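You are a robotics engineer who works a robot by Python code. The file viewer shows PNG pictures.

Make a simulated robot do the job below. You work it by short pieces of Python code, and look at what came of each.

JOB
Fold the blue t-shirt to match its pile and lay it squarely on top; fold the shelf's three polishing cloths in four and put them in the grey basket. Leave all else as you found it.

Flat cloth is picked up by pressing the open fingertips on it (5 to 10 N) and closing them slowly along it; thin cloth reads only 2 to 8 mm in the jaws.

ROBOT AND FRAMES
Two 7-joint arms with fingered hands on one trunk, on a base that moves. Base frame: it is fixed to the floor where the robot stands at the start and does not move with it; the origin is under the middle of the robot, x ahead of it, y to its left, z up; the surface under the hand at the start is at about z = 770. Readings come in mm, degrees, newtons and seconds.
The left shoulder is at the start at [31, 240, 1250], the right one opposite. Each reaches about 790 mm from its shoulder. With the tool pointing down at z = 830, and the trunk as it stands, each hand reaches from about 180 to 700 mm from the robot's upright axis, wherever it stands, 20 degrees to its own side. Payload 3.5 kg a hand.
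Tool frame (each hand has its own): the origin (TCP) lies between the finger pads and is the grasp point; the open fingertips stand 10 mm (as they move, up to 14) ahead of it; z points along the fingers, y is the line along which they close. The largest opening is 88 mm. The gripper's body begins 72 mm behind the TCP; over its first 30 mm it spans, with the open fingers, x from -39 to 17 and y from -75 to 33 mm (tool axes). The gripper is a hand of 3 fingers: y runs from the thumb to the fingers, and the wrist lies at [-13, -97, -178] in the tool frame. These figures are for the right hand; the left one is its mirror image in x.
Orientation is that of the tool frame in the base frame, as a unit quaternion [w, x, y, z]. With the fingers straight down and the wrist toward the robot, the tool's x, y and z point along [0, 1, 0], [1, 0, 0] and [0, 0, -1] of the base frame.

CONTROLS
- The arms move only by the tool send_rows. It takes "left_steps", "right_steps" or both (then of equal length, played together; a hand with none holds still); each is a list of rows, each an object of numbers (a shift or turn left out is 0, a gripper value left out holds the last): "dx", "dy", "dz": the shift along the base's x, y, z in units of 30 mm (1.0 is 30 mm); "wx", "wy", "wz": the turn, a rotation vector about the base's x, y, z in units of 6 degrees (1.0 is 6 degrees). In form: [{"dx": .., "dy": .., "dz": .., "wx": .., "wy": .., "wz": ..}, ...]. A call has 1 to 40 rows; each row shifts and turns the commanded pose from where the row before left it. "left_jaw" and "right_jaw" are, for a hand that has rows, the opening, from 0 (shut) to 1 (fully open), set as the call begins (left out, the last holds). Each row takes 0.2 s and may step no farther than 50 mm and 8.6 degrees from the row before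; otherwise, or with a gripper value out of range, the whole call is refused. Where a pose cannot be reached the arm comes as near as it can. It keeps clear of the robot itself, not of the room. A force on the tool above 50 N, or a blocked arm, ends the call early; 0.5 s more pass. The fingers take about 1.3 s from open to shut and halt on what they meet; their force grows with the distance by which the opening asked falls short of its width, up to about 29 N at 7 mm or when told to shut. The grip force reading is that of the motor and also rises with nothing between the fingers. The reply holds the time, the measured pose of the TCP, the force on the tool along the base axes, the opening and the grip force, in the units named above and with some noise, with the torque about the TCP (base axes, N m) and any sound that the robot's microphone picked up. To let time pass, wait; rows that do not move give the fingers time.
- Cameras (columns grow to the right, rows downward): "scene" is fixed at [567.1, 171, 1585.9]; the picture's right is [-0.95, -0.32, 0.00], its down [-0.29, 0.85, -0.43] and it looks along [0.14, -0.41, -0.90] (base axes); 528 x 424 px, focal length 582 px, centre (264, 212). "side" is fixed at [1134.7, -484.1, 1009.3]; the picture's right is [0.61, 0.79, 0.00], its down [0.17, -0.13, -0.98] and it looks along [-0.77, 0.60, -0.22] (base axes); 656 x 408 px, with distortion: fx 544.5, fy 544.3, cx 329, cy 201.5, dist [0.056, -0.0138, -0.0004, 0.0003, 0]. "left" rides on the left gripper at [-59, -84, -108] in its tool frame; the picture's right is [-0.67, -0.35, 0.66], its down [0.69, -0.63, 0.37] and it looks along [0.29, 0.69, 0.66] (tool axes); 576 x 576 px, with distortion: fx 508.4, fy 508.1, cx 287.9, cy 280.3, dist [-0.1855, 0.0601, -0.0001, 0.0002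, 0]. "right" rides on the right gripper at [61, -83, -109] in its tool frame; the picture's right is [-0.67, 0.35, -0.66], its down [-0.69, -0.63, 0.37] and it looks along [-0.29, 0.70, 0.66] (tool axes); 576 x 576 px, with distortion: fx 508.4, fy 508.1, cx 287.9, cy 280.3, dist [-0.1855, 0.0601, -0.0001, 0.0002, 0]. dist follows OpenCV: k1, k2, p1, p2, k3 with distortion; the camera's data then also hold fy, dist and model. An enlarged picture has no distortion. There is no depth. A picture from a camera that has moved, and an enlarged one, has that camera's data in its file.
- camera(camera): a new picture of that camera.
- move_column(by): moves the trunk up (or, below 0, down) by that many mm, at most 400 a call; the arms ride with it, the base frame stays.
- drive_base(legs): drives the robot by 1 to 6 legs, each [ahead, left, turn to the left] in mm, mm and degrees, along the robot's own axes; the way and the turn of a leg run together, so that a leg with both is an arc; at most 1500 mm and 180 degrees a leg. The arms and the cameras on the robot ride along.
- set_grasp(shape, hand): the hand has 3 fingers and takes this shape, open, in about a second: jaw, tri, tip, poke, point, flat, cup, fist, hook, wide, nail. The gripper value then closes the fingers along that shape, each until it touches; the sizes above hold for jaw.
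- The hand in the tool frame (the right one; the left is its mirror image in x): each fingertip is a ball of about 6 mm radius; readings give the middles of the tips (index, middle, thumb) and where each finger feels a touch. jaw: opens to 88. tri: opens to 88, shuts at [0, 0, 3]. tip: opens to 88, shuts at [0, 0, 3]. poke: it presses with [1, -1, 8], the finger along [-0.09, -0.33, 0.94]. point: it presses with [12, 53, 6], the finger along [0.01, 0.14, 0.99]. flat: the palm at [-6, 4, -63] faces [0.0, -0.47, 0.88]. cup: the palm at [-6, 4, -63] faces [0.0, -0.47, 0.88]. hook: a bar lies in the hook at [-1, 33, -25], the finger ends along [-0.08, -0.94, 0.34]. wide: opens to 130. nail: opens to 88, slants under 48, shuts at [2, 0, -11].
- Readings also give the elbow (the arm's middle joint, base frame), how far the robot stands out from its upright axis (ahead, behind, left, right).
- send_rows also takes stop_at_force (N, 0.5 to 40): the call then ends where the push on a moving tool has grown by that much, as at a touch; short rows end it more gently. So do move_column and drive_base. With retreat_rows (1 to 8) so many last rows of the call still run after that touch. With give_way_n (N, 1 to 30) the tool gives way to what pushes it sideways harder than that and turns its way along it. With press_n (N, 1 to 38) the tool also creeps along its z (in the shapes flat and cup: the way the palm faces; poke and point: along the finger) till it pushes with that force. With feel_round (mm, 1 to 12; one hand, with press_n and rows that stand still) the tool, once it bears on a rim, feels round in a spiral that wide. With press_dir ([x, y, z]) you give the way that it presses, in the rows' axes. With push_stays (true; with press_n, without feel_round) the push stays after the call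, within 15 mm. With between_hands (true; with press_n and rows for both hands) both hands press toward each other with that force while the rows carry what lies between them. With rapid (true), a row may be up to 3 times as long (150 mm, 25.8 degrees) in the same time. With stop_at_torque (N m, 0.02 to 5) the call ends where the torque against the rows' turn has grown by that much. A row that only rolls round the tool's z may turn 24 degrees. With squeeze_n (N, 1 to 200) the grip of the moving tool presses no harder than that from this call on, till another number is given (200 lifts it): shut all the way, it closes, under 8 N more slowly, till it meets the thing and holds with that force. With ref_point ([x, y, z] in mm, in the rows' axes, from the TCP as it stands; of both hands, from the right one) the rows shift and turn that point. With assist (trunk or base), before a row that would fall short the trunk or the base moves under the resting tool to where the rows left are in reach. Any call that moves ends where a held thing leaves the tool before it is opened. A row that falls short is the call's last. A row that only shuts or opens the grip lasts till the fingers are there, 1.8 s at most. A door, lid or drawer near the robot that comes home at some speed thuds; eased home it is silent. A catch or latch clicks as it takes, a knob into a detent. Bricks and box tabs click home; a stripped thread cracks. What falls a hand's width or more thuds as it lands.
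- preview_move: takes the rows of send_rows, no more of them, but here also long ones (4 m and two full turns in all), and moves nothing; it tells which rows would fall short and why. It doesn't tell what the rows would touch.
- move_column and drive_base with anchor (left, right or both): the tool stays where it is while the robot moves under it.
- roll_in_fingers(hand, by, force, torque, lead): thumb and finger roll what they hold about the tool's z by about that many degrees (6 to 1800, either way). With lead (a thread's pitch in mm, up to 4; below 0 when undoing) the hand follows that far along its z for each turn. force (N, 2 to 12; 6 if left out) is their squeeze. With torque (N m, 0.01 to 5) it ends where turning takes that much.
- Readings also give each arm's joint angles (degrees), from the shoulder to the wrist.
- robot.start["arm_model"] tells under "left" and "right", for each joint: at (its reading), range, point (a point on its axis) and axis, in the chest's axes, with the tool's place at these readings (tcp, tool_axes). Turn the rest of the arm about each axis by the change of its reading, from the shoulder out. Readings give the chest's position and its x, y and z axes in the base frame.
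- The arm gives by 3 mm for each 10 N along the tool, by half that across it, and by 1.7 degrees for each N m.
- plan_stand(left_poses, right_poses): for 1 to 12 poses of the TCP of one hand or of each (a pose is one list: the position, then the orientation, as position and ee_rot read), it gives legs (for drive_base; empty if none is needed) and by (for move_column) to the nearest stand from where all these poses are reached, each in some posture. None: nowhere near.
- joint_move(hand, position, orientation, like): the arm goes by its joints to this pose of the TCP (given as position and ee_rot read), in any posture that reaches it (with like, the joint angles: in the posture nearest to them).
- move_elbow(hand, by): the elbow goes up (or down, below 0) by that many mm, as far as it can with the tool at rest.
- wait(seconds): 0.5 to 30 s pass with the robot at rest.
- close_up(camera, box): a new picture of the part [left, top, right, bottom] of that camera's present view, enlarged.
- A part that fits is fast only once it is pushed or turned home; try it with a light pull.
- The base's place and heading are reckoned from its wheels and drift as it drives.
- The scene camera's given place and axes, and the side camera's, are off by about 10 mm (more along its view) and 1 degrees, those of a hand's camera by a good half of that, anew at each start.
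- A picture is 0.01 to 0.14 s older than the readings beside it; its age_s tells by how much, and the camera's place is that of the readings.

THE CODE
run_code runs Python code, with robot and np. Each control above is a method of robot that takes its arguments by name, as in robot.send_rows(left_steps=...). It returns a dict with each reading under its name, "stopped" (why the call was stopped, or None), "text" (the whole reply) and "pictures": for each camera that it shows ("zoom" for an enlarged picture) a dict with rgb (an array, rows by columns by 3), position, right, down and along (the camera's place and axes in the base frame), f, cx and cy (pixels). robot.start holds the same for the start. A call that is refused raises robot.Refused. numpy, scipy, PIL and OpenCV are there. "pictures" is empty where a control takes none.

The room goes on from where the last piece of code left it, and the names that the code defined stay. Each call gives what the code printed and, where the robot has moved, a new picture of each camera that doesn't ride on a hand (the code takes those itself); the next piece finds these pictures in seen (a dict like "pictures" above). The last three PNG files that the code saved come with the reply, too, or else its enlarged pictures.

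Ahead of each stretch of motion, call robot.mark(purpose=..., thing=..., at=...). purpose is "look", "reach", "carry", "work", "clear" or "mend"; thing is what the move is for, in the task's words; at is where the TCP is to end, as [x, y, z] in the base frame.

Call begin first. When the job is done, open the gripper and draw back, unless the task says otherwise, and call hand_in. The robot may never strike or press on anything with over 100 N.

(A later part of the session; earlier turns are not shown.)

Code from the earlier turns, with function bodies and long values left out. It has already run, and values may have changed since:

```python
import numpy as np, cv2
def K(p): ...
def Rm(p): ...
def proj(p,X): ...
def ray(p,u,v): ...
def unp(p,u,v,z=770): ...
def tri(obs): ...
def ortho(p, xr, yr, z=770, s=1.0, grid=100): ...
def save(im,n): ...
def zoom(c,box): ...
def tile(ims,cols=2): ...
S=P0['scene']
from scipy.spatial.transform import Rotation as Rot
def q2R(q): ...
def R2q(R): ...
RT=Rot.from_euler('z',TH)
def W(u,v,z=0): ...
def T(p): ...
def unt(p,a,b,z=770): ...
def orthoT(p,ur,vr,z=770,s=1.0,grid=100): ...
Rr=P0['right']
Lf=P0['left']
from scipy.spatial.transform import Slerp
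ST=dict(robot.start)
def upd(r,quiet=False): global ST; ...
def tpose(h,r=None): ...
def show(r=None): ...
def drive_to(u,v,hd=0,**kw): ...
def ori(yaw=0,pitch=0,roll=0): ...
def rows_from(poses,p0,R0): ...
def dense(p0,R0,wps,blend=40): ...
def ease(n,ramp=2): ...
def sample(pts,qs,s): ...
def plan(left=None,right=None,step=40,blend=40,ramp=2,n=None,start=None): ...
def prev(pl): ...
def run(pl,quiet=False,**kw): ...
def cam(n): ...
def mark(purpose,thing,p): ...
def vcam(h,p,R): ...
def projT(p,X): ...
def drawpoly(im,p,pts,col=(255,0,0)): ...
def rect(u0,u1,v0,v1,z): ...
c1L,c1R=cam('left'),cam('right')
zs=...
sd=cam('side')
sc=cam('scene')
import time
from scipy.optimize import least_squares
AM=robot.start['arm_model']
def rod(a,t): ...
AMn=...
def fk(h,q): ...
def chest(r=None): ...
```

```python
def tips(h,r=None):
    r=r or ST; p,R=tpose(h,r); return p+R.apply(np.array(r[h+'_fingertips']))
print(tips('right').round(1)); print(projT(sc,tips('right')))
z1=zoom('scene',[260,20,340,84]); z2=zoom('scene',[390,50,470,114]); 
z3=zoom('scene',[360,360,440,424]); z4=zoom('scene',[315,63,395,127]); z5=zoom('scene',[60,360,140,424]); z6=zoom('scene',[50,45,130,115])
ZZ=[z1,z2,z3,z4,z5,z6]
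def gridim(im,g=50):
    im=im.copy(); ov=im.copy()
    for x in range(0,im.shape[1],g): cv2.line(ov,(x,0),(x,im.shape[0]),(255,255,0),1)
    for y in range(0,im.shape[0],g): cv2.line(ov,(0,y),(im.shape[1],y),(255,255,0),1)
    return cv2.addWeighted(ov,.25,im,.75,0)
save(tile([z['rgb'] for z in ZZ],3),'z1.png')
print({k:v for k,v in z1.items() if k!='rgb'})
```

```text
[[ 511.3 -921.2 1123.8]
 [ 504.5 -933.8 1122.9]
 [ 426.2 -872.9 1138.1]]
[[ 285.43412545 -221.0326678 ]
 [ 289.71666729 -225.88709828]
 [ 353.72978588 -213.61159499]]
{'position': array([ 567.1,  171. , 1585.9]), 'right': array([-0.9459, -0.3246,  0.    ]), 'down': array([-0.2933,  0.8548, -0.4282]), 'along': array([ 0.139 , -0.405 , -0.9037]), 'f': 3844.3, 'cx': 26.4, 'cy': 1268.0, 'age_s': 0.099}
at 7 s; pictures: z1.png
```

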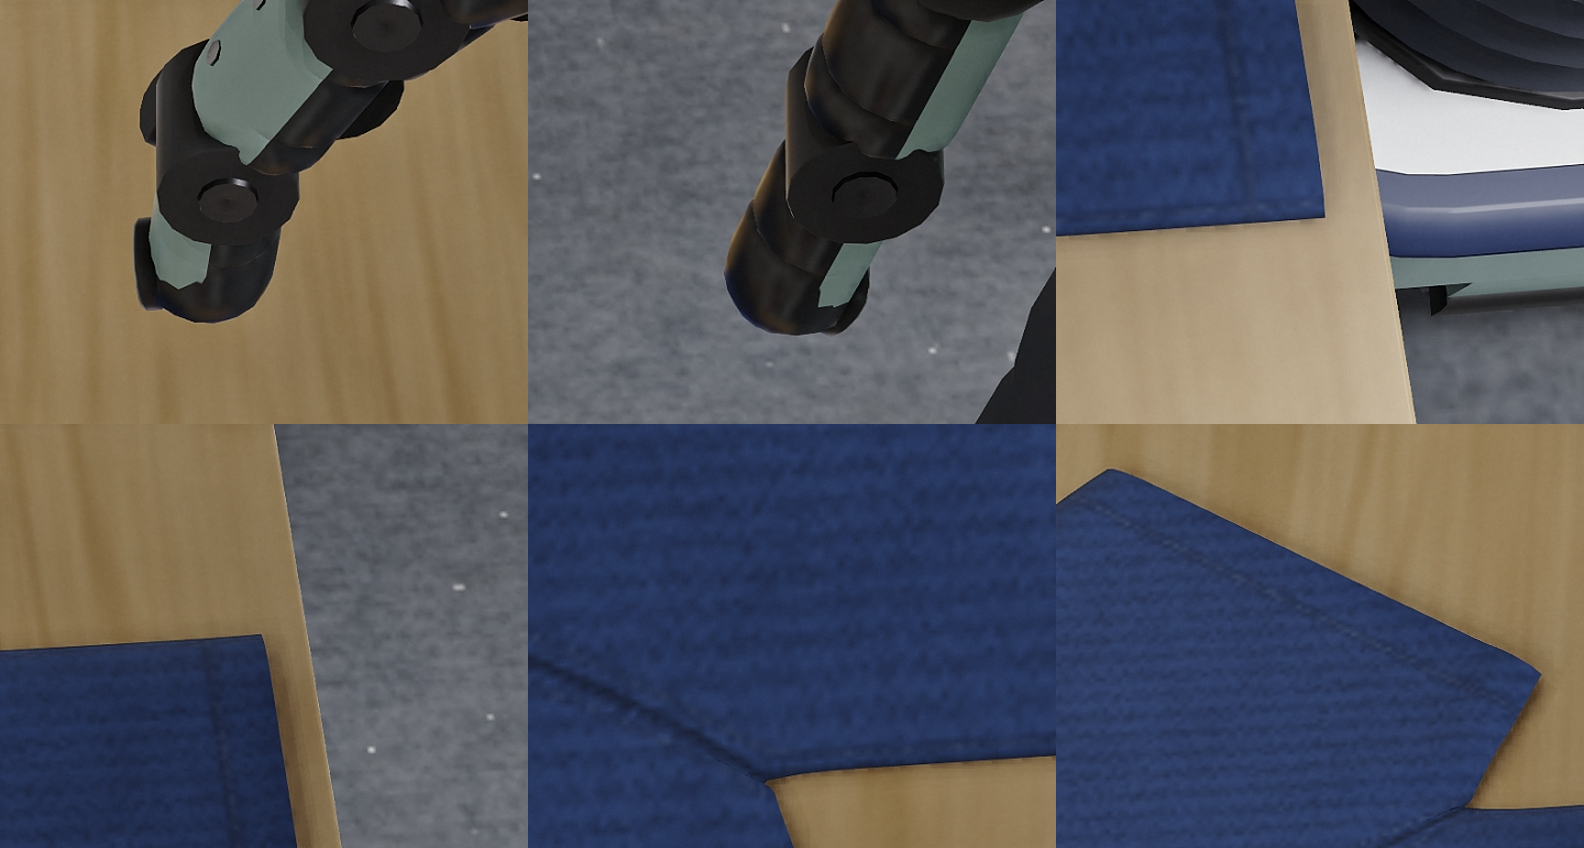

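```python
def z2full(z,base,u,v): return ((u-z['cx'])/z['f']*base['f']+base['cx'],(v-z['cy'])/z['f']*base['f']+base['cy'])
tl=tips('left'); print(tl.round(1),projT(sc,tl))
OBS=[(tl[1],z2full(z1,S,213,268),1.5),(tl[2],z2full(z2,S,258,280),1.5),
 ([821,-141,775],z2full(z5,S,238,356),1),([822,-644,775],z2full(z6,S,410,383),1),([806,-690,775],z2full(z6,S,485,251),1)]
print([o[1] for o in OBS])
def adj(p,x):
    q=dict(p); R=Rot.from_rotvec(x[3:],degrees=True)
    q['position']=np.array(p['position'])+x[:3]
    for k in ('right','down','along'): q[k]=R.apply(np.array(p[k]))
    return q
def res(x):
    q=adj(S,x); r=[(projT(q,X)[0]-uv)/s for X,uv,s in OBS]
    r.append([(unt(q,346.5,0)[0]-391)/2,(unt(q,411,408)[0]-unt(q,346.5,0)[0])/4])
    return np.r_[np.concatenate(r),x[:3]/12,x[3:]/1.]
sol=least_squares(res,np.zeros(6)); XS=sol.x; print(XS.round(2),res(XS).round(1))
SC=adj(S,XS)
for n,uv in dict(hemL=z2full(z3,S,268,217),hemR=z2full(z4,S,262,211),pitL=OBS[2][1],pitR=OBS[3][1],slR1=OBS[4][1],slR2=z2full(z6,S,56,45),edge1=(346.5,0),edge2=(411,408),pile1=(153,14),pile2=(322,7),bask=(100,17)).items():
    print(n,unt(SC,*uv,z=774 if n[0] in 'hs' or n[:3]=='pit' else 770).round(0))
def ik(h,p,R,c,C,q0,iters=60,pref=None):
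    m=AMn[h]; q=np.array(q0,float); pl=C.T@(np.array(p,float)-c); Rl=C.T@R.as_matrix()
    for it in range(iters):
        t,Rt,pts,ax=fk(h,q); e=np.r_[pl-t,200*Rot.from_matrix(Rl@Rt.T).as_rotvec()]
        if np.linalg.norm(e)<.3: break
        J=np.vstack([np.cross(ax,t-pts).T,200*ax.T])
        dq=J.T@np.linalg.solve(J@J.T+400*np.eye(6),e); dq*=min(1,.25/max(np.abs(dq).max(),1e-9))
        q=np.clip(q+np.degrees(dq),m['rg'][:,0]+3,m['rg'][:,1]-3)
    return q,np.linalg.norm(e),c+pts@C.T
def chest_at(u,v,hd,z,bow=2.8):
    C=Rot.from_euler('ZY',[hd,bow],degrees=True).as_matrix(); return np.array([u,v,z])+Rot.from_euler('z',hd,degrees=True).apply([-13,0,0]),C
Q0={h:AMn[h]['at'] for h in AMn}
def wristc(h,p,R): return np.array(p)+R.apply([13 if h=='left' else -13,-97,-178])
def margin(h,p,R,st):
    c,C=chest_at(*st); sh=c+C@AMn[h]['pt'][1]; return 589-np.linalg.norm(wristc(h,p,R)-sh)
for st in [(200,-300,0,1050),(200,-250,-15,1050),(180,-250,-30,1050),(180,-330,-30,1050),(180,-330,-30,1100),(200,-330,-15,1100)]:
    print(st,[round(margin('left',p,R,st)) for p,R in [([930,-50,780],ori(0)),([930,-50,780],ori(20)),([930,-254,930],ori(0,-30)),([930,-460,790],ori(-20)),([930,-460,790],ori(-20,-25))]])
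```

```text
[[ 561.8 -277.9 1330.4]
 [ 565.  -264.1 1329.9]
 [ 472.1 -263.9 1289.2]] [[291.20684751  47.26461703]
 [287.30713993  67.86169169]
 [434.89196372 104.11660438]]
[(292.2741981635148, 60.47696589756265), (429.0994979580157, 92.29680305907448), (96.0518690008584, 413.7074629971646), (114.10295909979874, 108.23274567047419), (126.48568634675885, 86.43914571582438)]
[-5.53 22.01 18.12 -0.06 -0.48 -0.07] [-0.3 -0.6  0.3  0.8  0.1  0.   0.7  0.1 -1.2 -0.1  0.4  0.3 -0.5  1.8
  1.5 -0.1 -0.5 -0.1]
hemL [ 405. -144.  774.]
hemR [ 405. -647.  774.]
pitL [ 821. -141.  774.]
pitR [ 824. -645.  774.]
slR1 [ 804. -690.  774.]
slR2 [ 937. -776.  774.]
edge1 [ 392. -873.  770.]
edge2 [ 393. -124.  770.]
pile1 [ 762. -861.  770.]
pile2 [ 441. -858.  770.]
bask [ 863. -860.  770.]
(200, -300, 0, 1050) [-20, -21, 33, -123, -68]
(200, -250, -15, 1050) [41, 38, 77, -90, -37]
(180, -250, -30, 1050) [75, 74, 122, -44, 8]
(180, -330, -30, 1050) [66, 70, 147, -2, 50]
(180, -330, -30, 1100) [55, 59, 143, -11, 35]
(200, -330, -15, 1100) [26, 28, 101, -56, -8]
at 7 s; pictures: none, as the robot has not moved
```

```python
def base_now():
    b=ST['robot x, y, heading']; p=T([b[0],b[1],0]); return p[0],p[1],b[2]-22.2,ST['chest position'][2]
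def to_now(st,p,R):
    n=base_now(); Rz=Rot.from_euler('z',n[2]-st[2],degrees=True)
    return Rz.apply(np.array(p,float)-[st[0],st[1],st[3]])+[n[0],n[1],n[3]], Rz*R
def pz(p,R): return [float(x) for x in RT.apply(p)]+R2q(RT*R)
def feas(st,left=None,right=None):
    kw={}
    if left: kw['left_poses']=[pz(*to_now(st,*w)) for w in left]
    if right: kw['right_poses']=[pz(*to_now(st,*w)) for w in right]
    return robot.plan_stand(**kw)['text'].replace('\n',' ')
t0=time.time()
for st in [(215,-260,0,1050),(200,-260,-12,1050),(190,-260,-22,1050),(200,-260,-12,1000)]:
    print(st)
    for nm,w in [('s0',([925,-55,780],ori(0))),('e',([925,-455,790],ori(-20,-25))),('e2',([925,-455,790],ori(-20,-35)))]:
        print('   L',nm,round(margin('left',*w,st)),feas(st,left=[w]))
    for y in (0,45,90):
        print('   R yaw',y,feas(st,right=[([435,-160,780],ori(y))]),'|',feas(st,right=[([435,-350,790],ori(y))]))
print(time.time()-t0)
print([unt(SC,*uv,z=250).round(0) for uv in [(408,385),(415,398),(520,392),(390,240)]])
```

```text
(215, -260, 0, 1050)
   L s0 0 legs: [[75.0, 0.0, 0.0]] by: -100.0
   L e -71 legs: [[75.0, -75.0, 0.0]] by: -200.0
   L e2 -61 legs: [[75.0, -75.0, 0.0]] by: -200.0
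   R yaw 0 legs: [] by: 100.0 | legs: [] by: 100.0
   R yaw 45 legs: [] by: 0.0 | legs: [] by: 100.0
   R yaw 90 legs: [] by: 0.0 | legs: [] by: 100.0
(200, -260, -12, 1050)
   L s0 34 legs: [[75.0, 75.0, 0.0]] by: 0.0
   L e -37 legs: [[75.0, -75.0, 0.0]] by: -100.0
   L e2 -27 legs: [[75.0, -75.0, 0.0]] by: -100.0
   R yaw 0 legs: [] by: 100.0 | legs: [] by: 100.0
   R yaw 45 legs: [] by: 0.0 | legs: [] by: 100.0
   R yaw 90 legs: [] by: 0.0 | legs: [] by: 0.0
(190, -260, -22, 1050)
   L s0 62 legs: [[75.0, 0.0, 0.0]] by: 0.0
   L e -4 legs: [[75.0, 0.0, 0.0]] by: -100.0
   L e2 5 legs: [[75.0, 0.0, 0.0]] by: -100.0
   R yaw 0 legs: [] by: 100.0 | legs: [] by: 0.0
   R yaw 45 legs: [] by: 0.0 | legs: [] by: 0.0
   R yaw 90 legs: [] by: 0.0 | legs: [] by: 0.0
(200, -260, -12, 1000)
   L s0 40 legs: [[75.0, 0.0, 0.0]] by: 0.0
   L e -27 legs: [[75.0, -75.0, 0.0]] by: -100.0
   L e2 -15 legs: [[75.0, -75.0, 0.0]] by: -100.0
   R yaw 0 legs: [[-75.0, 0.0, 0.0]] by: 0.0 | legs: [] by: 100.0
   R yaw 45 legs: [] by: 0.0 | legs: [] by: 100.0
   R yaw 90 legs: [] by: 0.0 | legs: [] by: 0.0
15.366122245788574
[array([ 267., -229.,  250.]), array([ 256., -201.,  250.]), array([  20., -200.,  250.]), array([ 254., -583.,  250.])]
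at 7 s; pictures: scene, side
```

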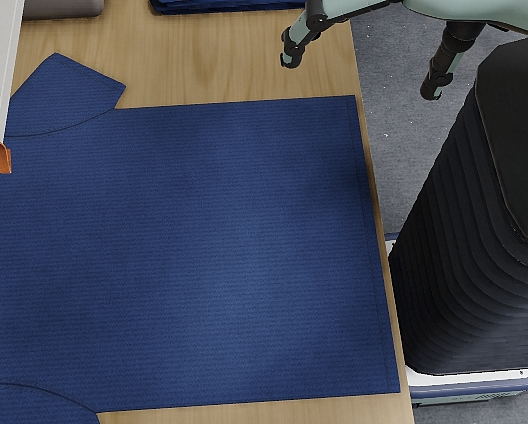

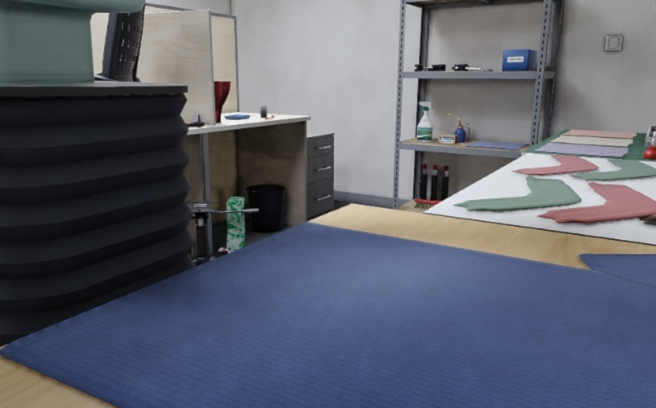

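```python
for q4 in (2,5,10,20,30,40,60):
    q=Q0['left'].copy(); q[3]=q4; _,_,pts,_=fk('left',q); print(q4,np.linalg.norm(pts[5]-pts[1]).round(0),end='; ')
print()
def vprev(st,left=None,right=None,pre=2,verbose=False):
    """preview a list of poses as if the robot stood at st"""
    kw={}
    n=max(len(left or []),len(right or []))
    for h,w in (('left',left),('right',right)):
        if w: kw[h+'_steps']=rows_from([to_now(st,*x) for x in w],*tpose(h))
    t=robot.preview_move(**kw)['text']
    return t if verbose else ' '.join(l for l in t.split('\n') if 'fingertips' not in l)
for st in [(215,-260,0,1050),(200,-260,-12,1050),(190,-260,-22,1050)]:
    print(st)
    for nm,w in [('s0',([925,-55,780],ori(0))),('e2',([925,-455,790],ori(-20,-35)))]:
        print('   L',nm,round(margin('left',*w,st)),ik('left',*w,*chest_at(*st),Q0['left'])[:2],vprev(st,left=[([700,-150,850],ori(0)),w]))
```

```text
2 588.0; 5 589.0; 10 590.0; 20 588.0; 30 582.0; 40 571.0; 60 537.0; 
(215, -260, 0, 1050)
   L s0 0 (array([ 67.14598056,  13.9547963 ,  -3.44313654,  33.42050205,
        32.86795531, -69.80073231,  27.97546645]), np.float64(0.11621708124730698)) every row is in reach
   L e2 -61 (array([ 80.4213544 , -18.61714627,  14.98940361,   5.8748522 ,
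       -75.94148539, -14.39536198,  79.35074729]), np.float64(68.47637817837165)) left hand would fall short: row 2 (row 2: the arm is stretched; short by 60.0 mm and 6.0 degrees; the last pose is in reach with the trunk moved by -250.0 mm; with assist the robot looks for a place from which the rows are in reach)
(200, -260, -12, 1050)
   L s0 34 (array([ 52.44641355,  22.61793295,   7.55771201,  55.05822118,
        34.20227978, -83.4052284 ,  32.2618792 ]), np.float64(0.1536027522777432)) every row is in reach
   L e2 -27 (array([ 76.97404125,  -8.43862424, -14.40347817,   8.20942786,
       -46.06855569, -19.27399109,  83.58949235]), np.float64(16.820600109458564)) left hand would fall short: row 2 (row 2: the arm is stretched; short by 20.0 mm and 2.0 degrees; the last pose is in reach with the trunk moved by -150.0 mm; with assist the robot looks for a place from which the rows are in reach)
(190, -260, -22, 1050)
   L s0 62 (array([ 42.0656788 ,  28.32902011,  18.15179259,  66.87044936,
        36.6208366 , -90.8077812 ,  33.40700029]), np.float64(0.08432404326279698)) every row is in reach
   L e2 5 (array([ 61.82941249,   5.80268178, -23.2805751 ,  36.30714055,
       -17.31491992, -35.06814874,  69.97148786]), np.float64(0.07813265942516172)) every row is in reach
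at 7 s; pictures: scene, side
```

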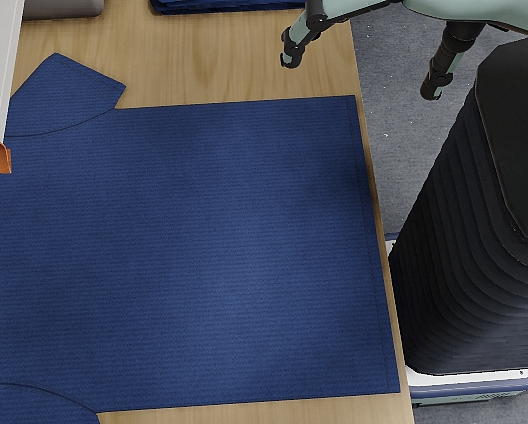

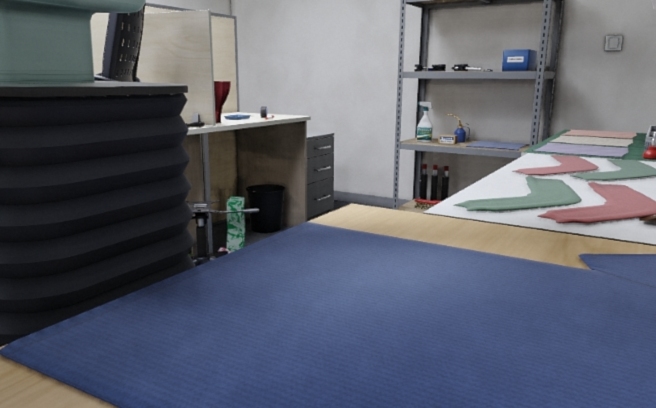

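```python
mark('reach','blue t-shirt',[517,-268,1111])
r=upd(robot.move_column(by=-200))
c2L,c2R=cam('left'),cam('right')
save(tile([c2L['rgb'],c2R['rgb']]),'h.png')
```

```text
t 10.7 stopped: None
  left p [ 564.3 -267.9 1049.7] ypr [ -4.9 -16.9  -1. ] F [ 2.9 -0.4 -2.6] w 87.6 gf 0.0 elb [ 458.   39. 1130.] q [106.0, 71.4, -43.3, 143.9, 116.3, -125.3, 131.6]
  right p [ 466.5 -899.2  933.2] ypr [-33.1   8.1  -0. ] F [ 0.  -0.4  1.4] w 87.6 gf 0.1 elb [ 130. -926. 1039.] q [-41.9, 74.7, 74.9, 128.1, 112.4, -105.5, 81.3]
  base [ 134. -397.] 0.4 chest [ 189. -398. 1039.] bow 16.4 trav [-125.0, 329.0] out [490.0, 260.0, 500.0, 590.0]
  >> the left hand was carried 47.0 mm aside
at 11 s; pictures: scene, side, h.png
```

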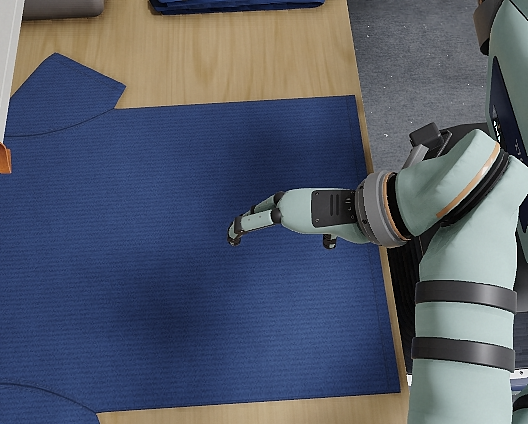

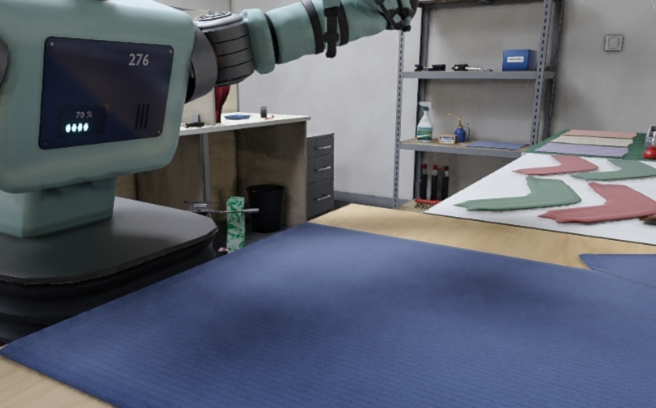

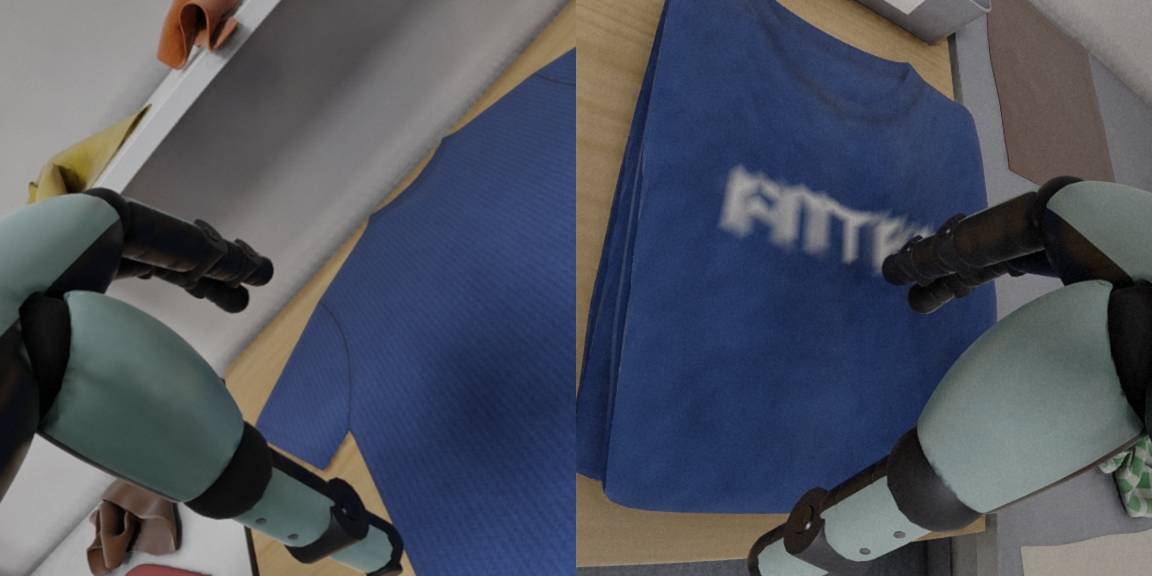

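```python
def tr(*obs):
    X,e=tri(obs); return T(X).round(1),np.round(e,1)
print('pile neck R',tr((c1R,223,163),(c2R,332,62),(c_right,527,556)))
print('yellow tip',tr((c1L,372.5,284),(c2L,150,103)))
print('orange corner',tr((c1L,449.5,275.5),(c2L,215,50)))
save(np.hstack([orthoT(c,(380,850),(-1200,-780),z=zz,s=.8,grid=50) for c in (c1R,c2R) for zz in (805,)]+[orthoT(c2L,(700,1170),(-550,50),z=774,s=.8,grid=50)]),'o.png')
def on_plane(p,uv,axis,val):
    o=T(p['position']); r=T(ray(p,*uv)); return o+r*(val-o[axis])/r[axis]
for uv in [(280,2),(200,100),(122,192)]: print('shelf bottom edge',[on_plane(c2L,uv,0,u).round(0) for u in (820,830,850)])
sd=cam('side')
for uv in [(217,228),(215,240),(193,30),(178,150)]: print([on_plane(sd,uv,1,v).round(0) for v in (-310,-280,-250)])
for uv in [(412,205),(410,150),(415,290)]: print([unt(SC,*uv,z=z).round(0) for z in (700,770,800)])
c,C=chest(); print(c,[ (c+C@AMn[h]['pt'][1]).round(0) for h in AMn])
```

```text
pile neck R (array([  776.2, -1048.9,   804. ]), array([1.5, 2.4, 1.4]))
yellow tip (array([ 940.6, -257. , 1112.1]), array([0.3, 0.3]))
orange corner (array([ 842. , -326.6, 1103.8]), array([1.5, 1.5]))
shelf bottom edge [array([ 820., -381., 1093.]), array([ 830., -383., 1092.]), array([ 850., -387., 1090.])]
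shelf bottom edge [array([ 820., -295., 1091.]), array([ 830., -294., 1090.]), array([ 850., -293., 1088.])]
shelf bottom edge [array([ 820., -207., 1093.]), array([ 830., -204., 1092.]), array([ 850., -198., 1090.])]
[array([ 359., -310.,  805.]), array([ 332., -280.,  794.]), array([ 305., -250.,  783.])]
[array([ 354., -310.,  786.]), array([ 327., -280.,  775.]), array([ 300., -250.,  763.])]
[array([ 334., -310., 1073.]), array([ 306., -280., 1076.]), array([ 278., -250., 1079.])]
[array([ 293., -310.,  911.]), array([ 262., -280.,  906.]), array([ 232., -250.,  901.])]
[array([ 319., -463.,  700.]), array([ 340., -430.,  770.]), array([ 349., -416.,  800.])]
[array([ 304., -573.,  700.]), array([ 326., -532.,  770.]), array([ 336., -514.,  800.])]
[array([ 340., -311.,  700.]), array([ 359., -290.,  770.]), array([ 368., -281.,  800.])]
[ 189.41290394 -397.86113384 1039.2       ] [array([ 230., -157., 1029.]), array([ 235., -637., 1029.])]
at 11 s; pictures: o.png
```

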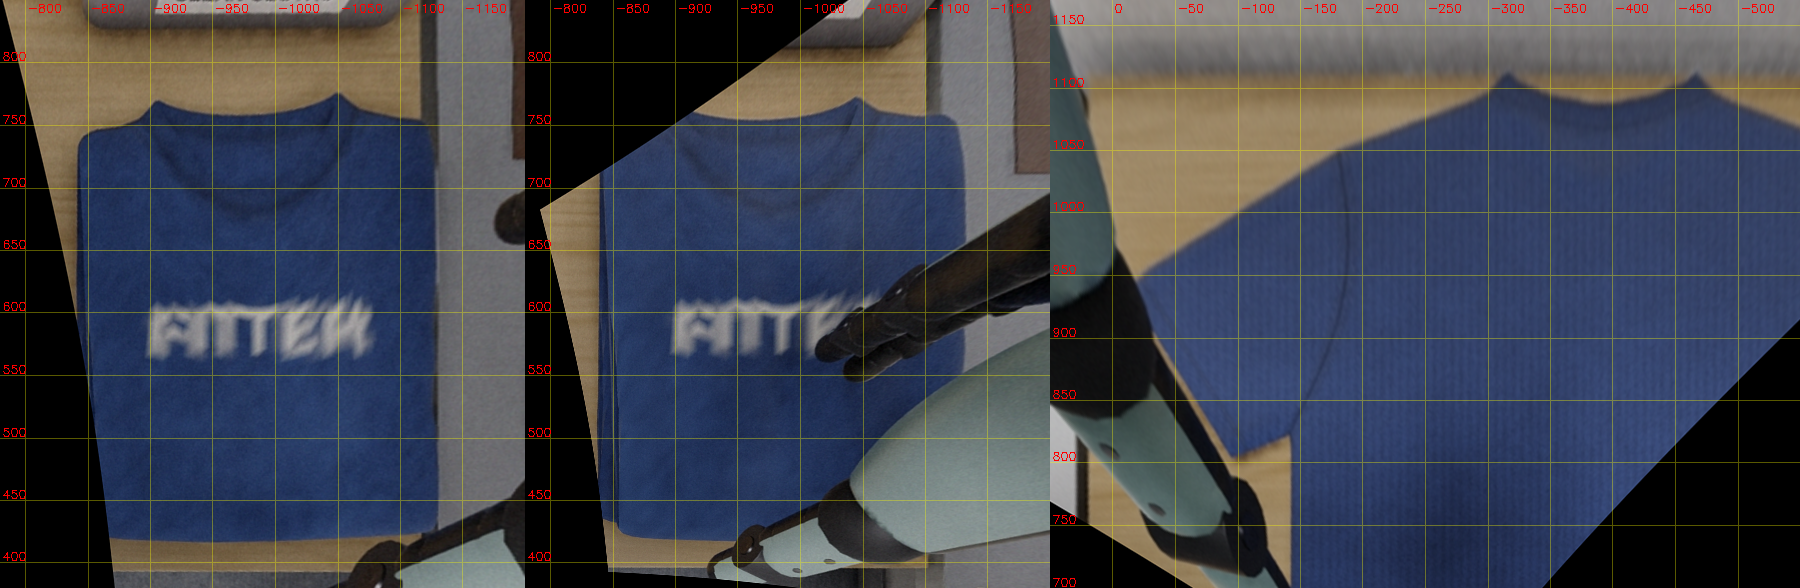

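```python
print('shelf front',[unt(SC,*uv,z=1090).round(0) for uv in [(22,0),(5,140)]])
def support(h,c=62): 
    a=np.radians(abs(h)); return c*np.cos(a)+105*(np.cos(a)+np.sin(a))+45
zc=ST['chest position'][2]
def margin(h,p,R,st):
    sh=np.array([st[0],st[1],1029.])+Rot.from_euler('z',st[2],degrees=True).apply([98,240 if h=='left' else -240,0]); return 589-np.linalg.norm(wristc(h,p,R)-sh)
def short(t): 
    return 'ok' if 'every row' in t else t[t.find('(')+1:][:95]
t0=time.time()
for hd in (-15,-25,-35):
  for vb in (-100,-180,-260):
    st=(391-25-support(hd),vb,hd,zc)
    print(np.round(st),'L',round(margin('left',[920,-50,780],ori(-10),st)),round(margin('left',[915,-440,795],ori(-30,-35),st)))
    for y in (0,30):
        print('    yaw',y,short(vprev(st,right=[([520,-400,850],ori(y)),([455,-160,782],ori(y))])),'|',short(vprev(st,right=[([520,-400,850],ori(y)),([455,-350,790],ori(y))])))
print(time.time()-t0)
```

```text
shelf front [array([ 854., -576., 1090.]), array([ 848., -379., 1090.])]
[ 133. -100.  -15. 1039.] L 32 -77
    yaw 0 row 2: joint 1, 2 at its end (1 is at the shoulder); short by 173.0 mm and 0.0 degrees; another | row 2: joint 1, 4 at its end (1 is at the shoulder); short by 24.0 mm and 0.0 degrees; the last
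    yaw 30 ok | ok
[ 133. -180.  -15. 1039.] L 45 -27
    yaw 0 row 1: joint 1, 4 at its end (1 is at the shoulder); short by 242.0 mm and 28.0 degrees; the la | row 1: joint 1, 4 at its end (1 is at the shoulder); short by 242.0 mm and 28.0 degrees; the la
    yaw 30 row 2: joint 1, 2 at its end (1 is at the shoulder); short by 215.0 mm and 0.0 degrees; another | row 2: joint 1, 2 at its end (1 is at the shoulder); short by 24.0 mm and 0.0 degrees; the last
[ 133. -260.  -15. 1039.] L 46 17
    yaw 0 row 1: joint 1, 4 at its end (1 is at the shoulder); short by 350.0 mm and 35.0 degrees; anothe | row 1: joint 1, 4 at its end (1 is at the shoulder); short by 350.0 mm and 35.0 degrees; anothe
    yaw 30 row 1: joint 1, 4 at its end (1 is at the shoulder); short by 327.0 mm and 53.0 degrees; anothe | row 1: joint 1, 4 at its end (1 is at the shoulder); short by 327.0 mm and 53.0 degrees; anothe
[ 125. -100.  -25. 1039.] L 64 -38
    yaw 0 ok | ok
    yaw 30 ok | ok
[ 125. -180.  -25. 1039.] L 73 11
    yaw 0 row 1: joint 1, 4 at its end (1 is at the shoulder); short by 309.0 mm and 36.0 degrees; anothe | row 1: joint 1, 4 at its end (1 is at the shoulder); short by 309.0 mm and 36.0 degrees; anothe
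    yaw 30 row 1: joint 1, 2 at its end (1 is at the shoulder); short by 45.0 mm and 8.0 degrees; another  | row 1: joint 1, 2 at its end (1 is at the shoulder); short by 45.0 mm and 8.0 degrees; another 
[ 125. -260.  -25. 1039.] L 69 54
    yaw 0 row 1: joint 1, 4 at its end (1 is at the shoulder); short by 419.0 mm and 44.0 degrees; no cle | row 1: joint 1, 4 at its end (1 is at the shoulder); short by 419.0 mm and 44.0 degrees; anothe
    yaw 30 row 1: joint 1, 4 at its end (1 is at the shoulder); short by 407.0 mm and 65.0 degrees; anothe | row 1: joint 1, 4 at its end (1 is at the shoulder); short by 407.0 mm and 65.0 degrees; anothe
[ 124. -100.  -35. 1039.] L 95 4
    yaw 0 row 1: joint 1, 2 at its end (1 is at the shoulder); short by 91.0 mm and 12.0 degrees; another | row 1: joint 1, 2 at its end (1 is at the shoulder); short by 91.0 mm and 12.0 degrees; another
    yaw 30 ok | ok
[ 124. -180.  -35. 1039.] L 99 52
    yaw 0 row 1: joint 1, 4 at its end (1 is at the shoulder); short by 405.0 mm and 49.0 degrees; anothe | row 1: joint 1, 4 at its end (1 is at the shoulder); short by 405.0 mm and 49.0 degrees; anothe
    yaw 30 row 1: joint 1, 2 at its end (1 is at the shoulder); short by 123.0 mm and 21.0 degrees; anothe | row 1: joint 1, 2 at its end (1 is at the shoulder); short by 123.0 mm and 21.0 degrees; anothe
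[ 124. -260.  -35. 1039.] L 89 92
    yaw 0 row 1: joint 1, 4 at its end (1 is at the shoulder); short by 495.0 mm and 54.0 degrees; no cle | row 1: joint 1, 4 at its end (1 is at the shoulder); short by 495.0 mm and 54.0 degrees; anothe
    yaw 30 row 1: joint 4 at its end (1 is at the shoulder); short by 491.0 mm and 77.0 degrees; the last  | row 1: joint 4 at its end (1 is at the shoulder); short by 491.0 mm and 77.0 degrees; another p
18.361408710479736
at 11 s; pictures: scene, side
```

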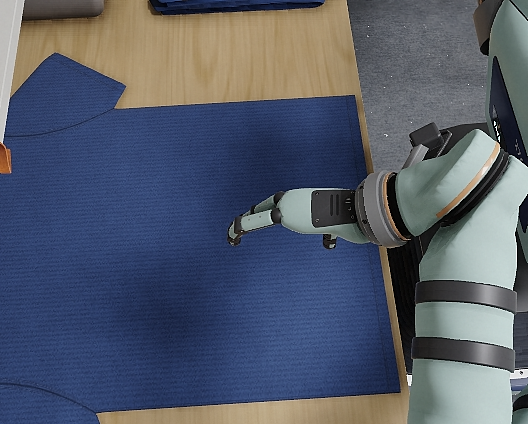

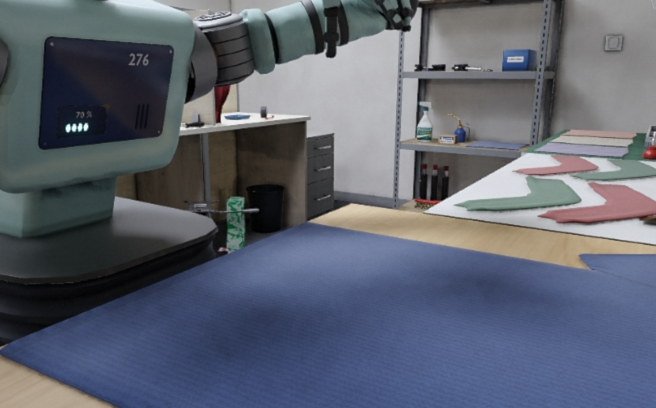

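```python
def foldpath(p0,p1,h,R0,R1,n=14,Rm_=None,sk=1.0):
    p0=np.array(p0,float);p1=np.array(p1,float); out=[]
    sl=Slerp([0,.35,1],Rot.concatenate([R0,Rm_,R1])) if Rm_ is not None else Slerp([0,1],Rot.concatenate([R0,R1]))
    for t in np.arange(1,n+1)/n:
        s=(1-np.cos(np.pi*t))/2; s=.6*s+.4*t
        p=p0+(p1-p0)*s; p[2]+=h*np.sin(np.pi*t)**sk; out.append((p,sl(t)))
    return out
def both(st,L,R_):
    t=vprev(st,left=L,right=R_,verbose=True); return t
n0=base_now()
def from_now(st,p,R): # pose given in the present stand -> virtual stand
    Rz=Rot.from_euler('z',st[2]-n0[2],degrees=True)
    return Rz.apply(np.array(p,float)-[n0[0],n0[1],n0[3]])+[st[0],st[1],st[3]], Rz*R
for st in [(124,-110,-35,zc),(124,-80,-40,zc),(126,-50,-45,zc)]:
  for yw in (10,20):
    Lp=[from_now(st,[640,-150,950],ori(20,-5)),([760,-70,880],ori(25)),([914,-53,800],ori(30)),([914,-53,781],ori(30))]+foldpath([914,-53,781],[914,-443,792],135,ori(30),ori(-30,-30),Rm_=ori(9,-32))
    Rp=[from_now(st,[600,-680,930],ori(0)),([480,-220,870],ori(yw)),([452,-163,800],ori(yw)),([452,-163,781],ori(yw))]+foldpath([452,-163,781],[452,-341,792],62,ori(yw),ori(0,0,40))
    print(st,yw,both(st,Lp,Rp).split('left fingertips')[0], round(margin('left',*Lp[-1],st)))
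print(ori(0,0,40).apply([0,0,1]))
```

```text
(124, -110, -35, 1039.2) 10 every row is in reach
 4
(124, -110, -35, 1039.2) 20 every row is in reach
 4
(124, -80, -40, 1039.2) 10 every row is in reach
 5
(124, -80, -40, 1039.2) 20 every row is in reach
 5
(126, -50, -45, 1039.2) 10 every row is in reach
 7
(126, -50, -45, 1039.2) 20 every row is in reach
 7
[ 0.          0.64278761 -0.76604444]
at 11 s; pictures: scene, side
```

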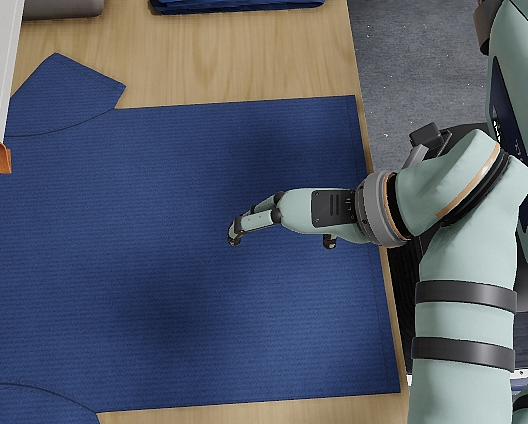

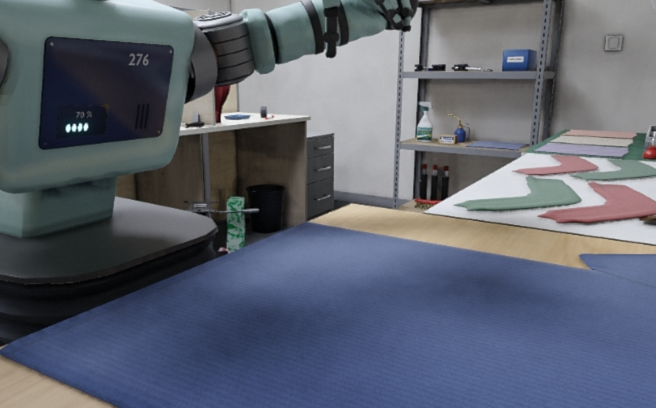

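```python
stA=(124,-125,-37,zc)
yw=15
Lp=[([760,-70,880],ori(25)),([914,-53,800],ori(30)),([914,-53,781],ori(30))]+foldpath([914,-53,781],[914,-443,792],135,ori(30),ori(-30,-30),Rm_=ori(9,-32))
Rp=[([480,-220,870],ori(yw)),([452,-163,800],ori(yw)),([452,-163,781],ori(yw))]+foldpath([452,-163,781],[452,-341,792],62,ori(yw),ori(0,0,40))
print(both(stA,[from_now(stA,[640,-150,950],ori(20,-5))]+Lp,[from_now(stA,[600,-680,930],ori(0))]+Rp), margin('left',*Lp[-1],stA))
pl=plan(left=[to_now(stA,*Lp[0])],right=[([590,-680,920],ori(0)),to_now(stA,*Rp[0])],blend=120)
r=prev(pl)
if 'every row' in r['text']:
    mark('reach','blue t-shirt',to_now(stA,*Lp[0])[0])
    run(pl,left_jaw=0.58,right_jaw=0.52)
    print(ST['left_fingertips'],ST['right_fingertips'])
```

```text
right hand would fall short: row 2, 3, 4, 5, 6, 7, 8, 9, 10, 11, 12, 13, 14, 15, 16, 17, 18 (row 2: joint 2 at its end (1 is at the shoulder); short by 230.0 mm and 27.0 degrees; another posture of the arm reaches the last pose; with assist the robot looks for a place from which the rows are in reach)
left fingertips at the last pose, as now bent (base frame): [[990.0, 221.0, 813.0], [984.0, 234.0, 813.0], [912.0, 182.0, 764.0]]
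right fingertips at the last pose, as now bent (base frame): [[648.0, -98.0, 793.0], [657.0, -103.0, 783.0], [602.0, -186.0, 790.0]] 21.931430136392805
20 rows: left hand would fall short: row 3, 5 (row 3: joint 4, 6 at its end (1 is at the shoulder); short by 10.0 mm and 2.0 degrees; another posture of the arm reaches the last pose; with assist the robot looks for a place from which the rows are in reach)
right hand would fall short: row 14, 15, 16, 17, 18, 19, 20 (row 14: joint 2 at its end (1 is at the shoulder); short by 36.0 mm and 4.0 degrees; another posture of the arm reaches the last pose; with assist the robot looks for a place from which the rows are in reach)
left fingertips at the last pose, as now bent (base frame): [[559.0, 307.0, 877.0], [545.0, 310.0, 876.0], [545.0, 209.0, 878.0]]
right fingertips at the last pose, as now bent (base frame): [[545.0, -9.0, 867.0], [559.0, -11.0, 866.0], [524.0, -106.0, 868.0]]
at 11 s; pictures: scene, side
```

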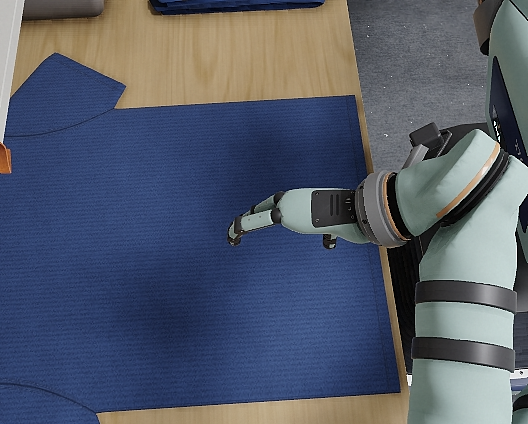

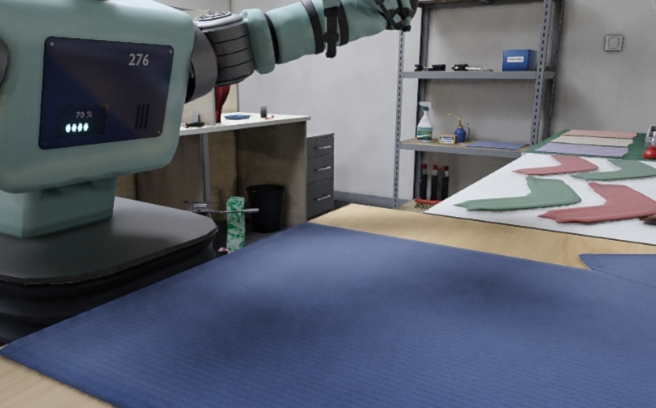

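```python
cN,CN=chest(); 
def chest_st(st):
    n=base_now(); c,C=chest(); Rz=Rot.from_euler('z',st[2]-n[2],degrees=True).as_matrix()
    return Rz@(c-[n[0],n[1],n[3]])+[st[0],st[1],st[3]], Rz@C
rng=np.random.default_rng(0)
def sols(h,p,R,st,N=25):
    c,C=chest_st(st); out=[]; m=AMn[h]
    for i in range(N):
        q0=Q0[h]+rng.normal(0,1,7)*[45,30,50,20,50,20,50]; q0=np.clip(q0,m['rg'][:,0]+5,m['rg'][:,1]-5)
        q,e,pts=ik(h,p,R,c,C,q0)
        if e<1 and q[5]<0: out.append((np.minimum(q-m['rg'][:,0],m['rg'][:,1]-q).min(),q,pts[3],C.T@(pts[3]-c),C.T@(pts[5]-c)))
    return sorted(out,key=lambda x:-x[0])
for st in [(124,-110,-35,zc),(124,-70,-40,zc),(126,-50,-45,zc),(125,-60,-30,zc)]:
    for p,y in (([452,-163,781],15),([475,-168,781],28)):
        s=sols('right',p,ori(y),st)
        print(st,y,len(s),[(round(x[0]),x[1].round(0).tolist(),x[2].round(0).tolist(),x[4].round(0).tolist()) for x in s[:1]])
```

```text
(124, -110, -35, 1039.2) 15 16 [(23, [55.0, -0.0, -62.0, 121.0, 60.0, -129.0, 88.0], [262.0, -417.0, 798.0], [206.0, 63.0, -23.0])]
(124, -110, -35, 1039.2) 28 19 [(27, [60.0, 4.0, -59.0, 117.0, 64.0, -114.0, 69.0], [276.0, -444.0, 816.0], [246.0, 62.0, -11.0])]
(124, -70, -40, 1039.2) 15 24 [(23, [55.0, 2.0, -59.0, 121.0, 61.0, -124.0, 78.0], [230.0, -398.0, 797.0], [224.0, 53.0, -18.0])]
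(124, -70, -40, 1039.2) 28 24 [(28, [63.0, 7.0, -59.0, 116.0, 67.0, -107.0, 62.0], [250.0, -436.0, 830.0], [264.0, 56.0, -6.0])]
(126, -50, -45, 1039.2) 15 24 [(25, [58.0, 3.0, -60.0, 119.0, 63.0, -118.0, 74.0], [214.0, -396.0, 809.0], [231.0, 61.0, -16.0])]
(126, -50, -45, 1039.2) 28 22 [(31, [71.0, 10.0, -63.0, 113.0, 69.0, -96.0, 59.0], [239.0, -446.0, 864.0], [271.0, 67.0, -4.0])]
(125, -60, -30, 1039.2) 15 23 [(14, [29.0, -8.0, -45.0, 130.0, 48.0, -137.0, 60.0], [191.0, -288.0, 744.0], [233.0, -3.0, -15.0])]
(125, -60, -30, 1039.2) 28 24 [(19, [38.0, -2.0, -41.0, 125.0, 62.0, -130.0, 52.0], [224.0, -334.0, 756.0], [273.0, -7.0, -3.0])]
at 11 s; pictures: none, as the robot has not moved
```

```python
print({k:v for k,v in r.items() if k!='text'})
def seq(st,yw,hu=452):
    Lp=[([760,-70,880],ori(25)),([914,-53,800],ori(30)),([914,-53,781],ori(30))]+foldpath([914,-53,781],[914,-443,792],135,ori(30),ori(-30,-30),Rm_=ori(9,-32))
    Rp=[([hu+25,-200,850],ori(yw+10)),([hu,-163,800],ori(yw)),([hu,-163,781],ori(yw))]+foldpath([hu,-163,781],[hu,-341,792],62,ori(yw),ori(5,0,40))
    return Lp,Rp
for st in [(124,-110,-37,zc),(124,-85,-41,zc)]:
  Lp,Rp=seq(st,18)
  for via in ([[650,-720,930],20],[[720,-650,920],30],[[700,-750,950],40],[[680,-600,900],10]):
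    t=vprev(st,right=[from_now(st,via[0],ori(via[1]))]+Rp); print(st,via,short(t))
  t=vprev(st,left=[from_now(st,[650,-170,970],ori(15,-8))]+Lp); print('L',short(t),margin('left',*Lp[-1],st))
```

```text
{'stopped': None, 'left hand would fall short': 'row 3, 5 (row 3: joint 4, 6 at its end (1 is at the shoulder); short by 10.0 mm and 2.0 degrees; another posture of the arm reaches the last pose; with assist the robot looks for a place from which the rows are in reach)', 'right hand would fall short': 'row 14, 15, 16, 17, 18, 19, 20 (row 14: joint 2 at its end (1 is at the shoulder); short by 36.0 mm and 4.0 degrees; another posture of the arm reaches the last pose; with assist the robot looks for a place from which the rows are in reach)', 'left fingertips at the last pose, as now bent (base frame)': [[559.0, 307.0, 877.0], [545.0, 310.0, 876.0], [545.0, 209.0, 878.0]], 'right fingertips at the last pose, as now bent (base frame)': [[545.0, -9.0, 867.0], [559.0, -11.0, 866.0], [524.0, -106.0, 868.0]], 'pictures': {}}
(124, -110, -37, 1039.2) [[650, -720, 930], 20] ok
(124, -110, -37, 1039.2) [[720, -650, 920], 30] ok
(124, -110, -37, 1039.2) [[700, -750, 950], 40] ok
(124, -110, -37, 1039.2) [[680, -600, 900], 10] ok
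L ok 12.476118828154654
(124, -85, -41, 1039.2) [[650, -720, 930], 20] ok
(124, -85, -41, 1039.2) [[720, -650, 920], 30] ok
(124, -85, -41, 1039.2) [[700, -750, 950], 40] ok
(124, -85, -41, 1039.2) [[680, -600, 900], 10] ok
L ok 12.911753443708335
at 11 s; pictures: scene, side
```

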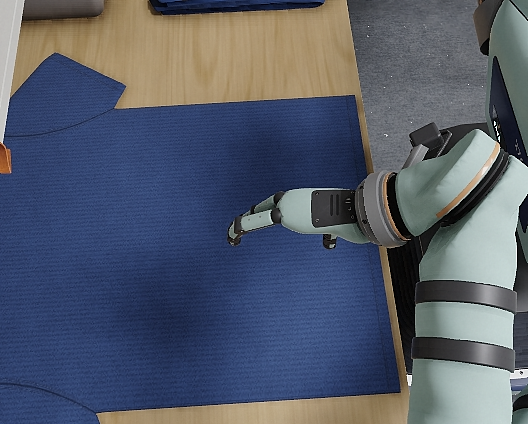

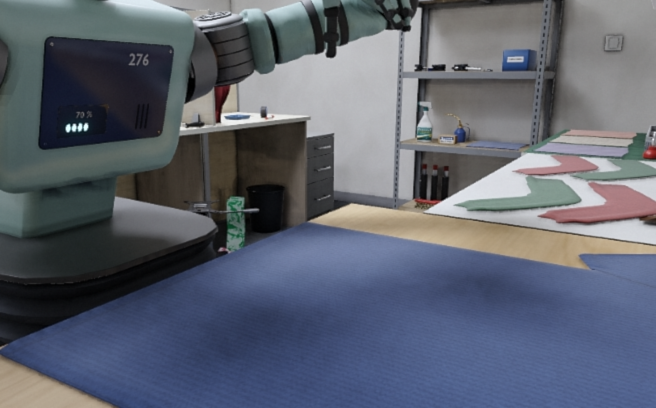

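```python
stA=(124,-100,-39,zc)
Lp,Rp=seq(stA,18)
pl=plan(left=[([660,-200,980],ori(12,-10)),to_now(stA,*Lp[0])],right=[([680,-690,920],ori(20)),to_now(stA,*Rp[0])],blend=100)
r=prev(pl)
if 'every row' in r['text']:
    mark('reach','blue t-shirt',to_now(stA,*Lp[0])[0])
    run(pl,left_jaw=0.58,right_jaw=0.52)
    print(ST['left_fingertips'],ST['right_fingertips'])
    print(vprev(stA,left=Lp,right=Rp))
```

```text
22 rows: every row is in reach
left fingertips at the last pose, as now bent (base frame): [[560.0, 306.0, 877.0], [546.0, 308.0, 876.0], [549.0, 207.0, 878.0]]
right fingertips at the last pose, as now bent (base frame): [[526.0, -5.0, 848.0], [540.0, -4.0, 847.0], [531.0, -104.0, 848.0]]
t 16.8 stopped: None
  left p [608.6  29.8 879. ] ypr [64.6  0.   0.2] F [ 1.9 -3.1 -2.7] w 53.1 gf 0.1 elb [ 329.  124. 1098.] q [72.2, 99.5, -55.7, 124.5, 102.5, -116.0, 149.1]
  right p [ 472.4 -250.8  849.6] ypr [67.5 -0.3 -0.2] F [-1.5  2.9  0.7] w 45.4 gf 0.0 elb [ 534. -602.  935.] q [84.8, 15.9, -60.7, 120.5, 80.8, -102.2, 76.3]
  base [ 134. -397.] 0.4 chest [ 192. -395. 1039.] bow 16.5 trav [-125.0, 329.0] out [510.0, 260.0, 590.0, 300.0]
  >> left joints allow a turn about the tool's z of: [70.0, -10.0] | right joints allow a turn about the tool's z of: [60.0, -120.0]
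[[-4.2, 30.8, 3.6], [9.2, 31.6, 3.0], [0.2, -32.4, 3.5]] [[4.5, 28.9, 2.7], [-9.3, 29.2, 3.2], [-0.6, -29.5, 1.9]]
every row is in reach
at 17 s; pictures: scene, side
```

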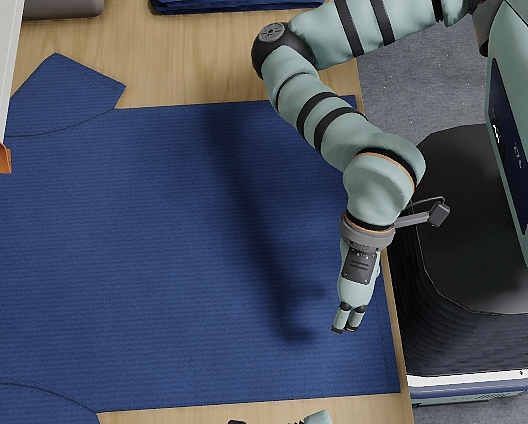

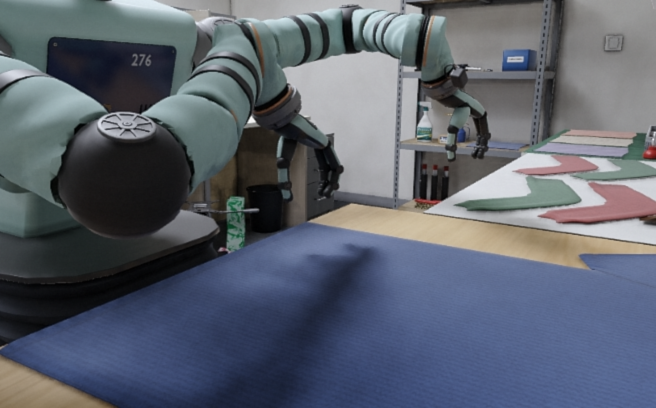

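```python
pts=[(412,165),(416,220),(421,262),(430,285),(447,303),(475,313),(520,315),(428,135),(460,125)]
for z in (770,800):
    Q=np.array([unt(SC,*uv,z=z)[:2] for uv in pts])-[134,-397]; print(z,Q.round(0).tolist())
    print([ (h,round((Q@[np.cos(np.radians(h)),np.sin(np.radians(h))]).max())) for h in (0,15,25,39,45)])
sd=cam('side'); z=zoom('side',[150,190,260,290]); save(z['rgb'],'z1.png')
```

```text
770 [[194.0, -106.0], [204.0, -6.0], [209.0, 64.0], [202.0, 101.0], [182.0, 130.0], [144.0, 147.0], [79.0, 154.0], [157.0, -162.0], [99.0, -179.0]]
[(0, 209), (15, 221), (25, 225), (39, 223), (45, 220)]
800 [[203.0, -89.0], [213.0, 7.0], [218.0, 75.0], [211.0, 110.0], [192.0, 138.0], [155.0, 155.0], [93.0, 162.0], [168.0, -143.0], [112.0, -159.0]]
[(0, 218), (15, 232), (25, 238), (39, 236), (45, 233)]
at 17 s; pictures: z1.png
```

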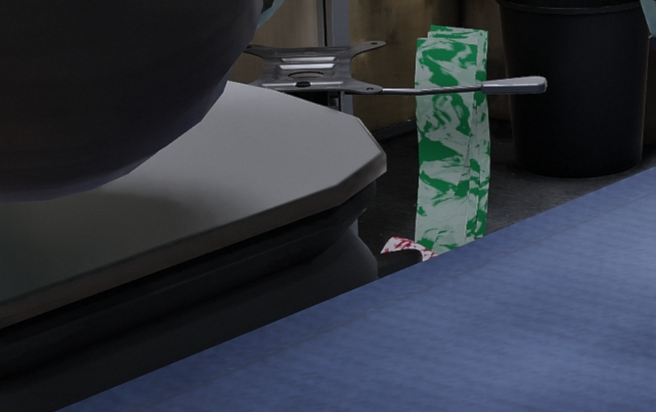

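```python
mark('reach','blue t-shirt',Lp[0][0])
r=drive_to(126,-100,-39)
c3L,c3R=cam('left'),cam('right')
save(tile([c3L['rgb'],c3R['rgb']]),'h.png')
save(np.hstack([orthoT(c3L,(750,1150),(-300,100),z=774,s=.6,grid=50),orthoT(c3R,(350,750),(-350,50),z=774,s=.6,grid=50)]),'o.png')
```

```text
t 19.2 stopped: None
  left p [763.3 -73.6 879.4] ypr [25.2 -0.1  0.1] F [-0.5 -2.9  0.2] w 53.1 gf 0.0 elb [ 609.  177. 1098.] q [72.3, 99.4, -55.7, 124.5, 102.6, -116.2, 149.2]
  right p [ 479.6 -203.2  849.6] ypr [28.  -0.3 -0.1] F [1.3 1.2 1.6] w 45.4 gf 0.1 elb [ 305. -513.  934.] q [84.8, 16.0, -60.7, 120.6, 80.8, -102.2, 76.3]
  base [ 125. -100.] -38.9 chest [ 172. -137. 1039.] bow 16.5 trav [-125.0, 329.0] out [510.0, 260.0, 590.0, 300.0]
at 19 s; pictures: scene, side, h.png, o.png
```

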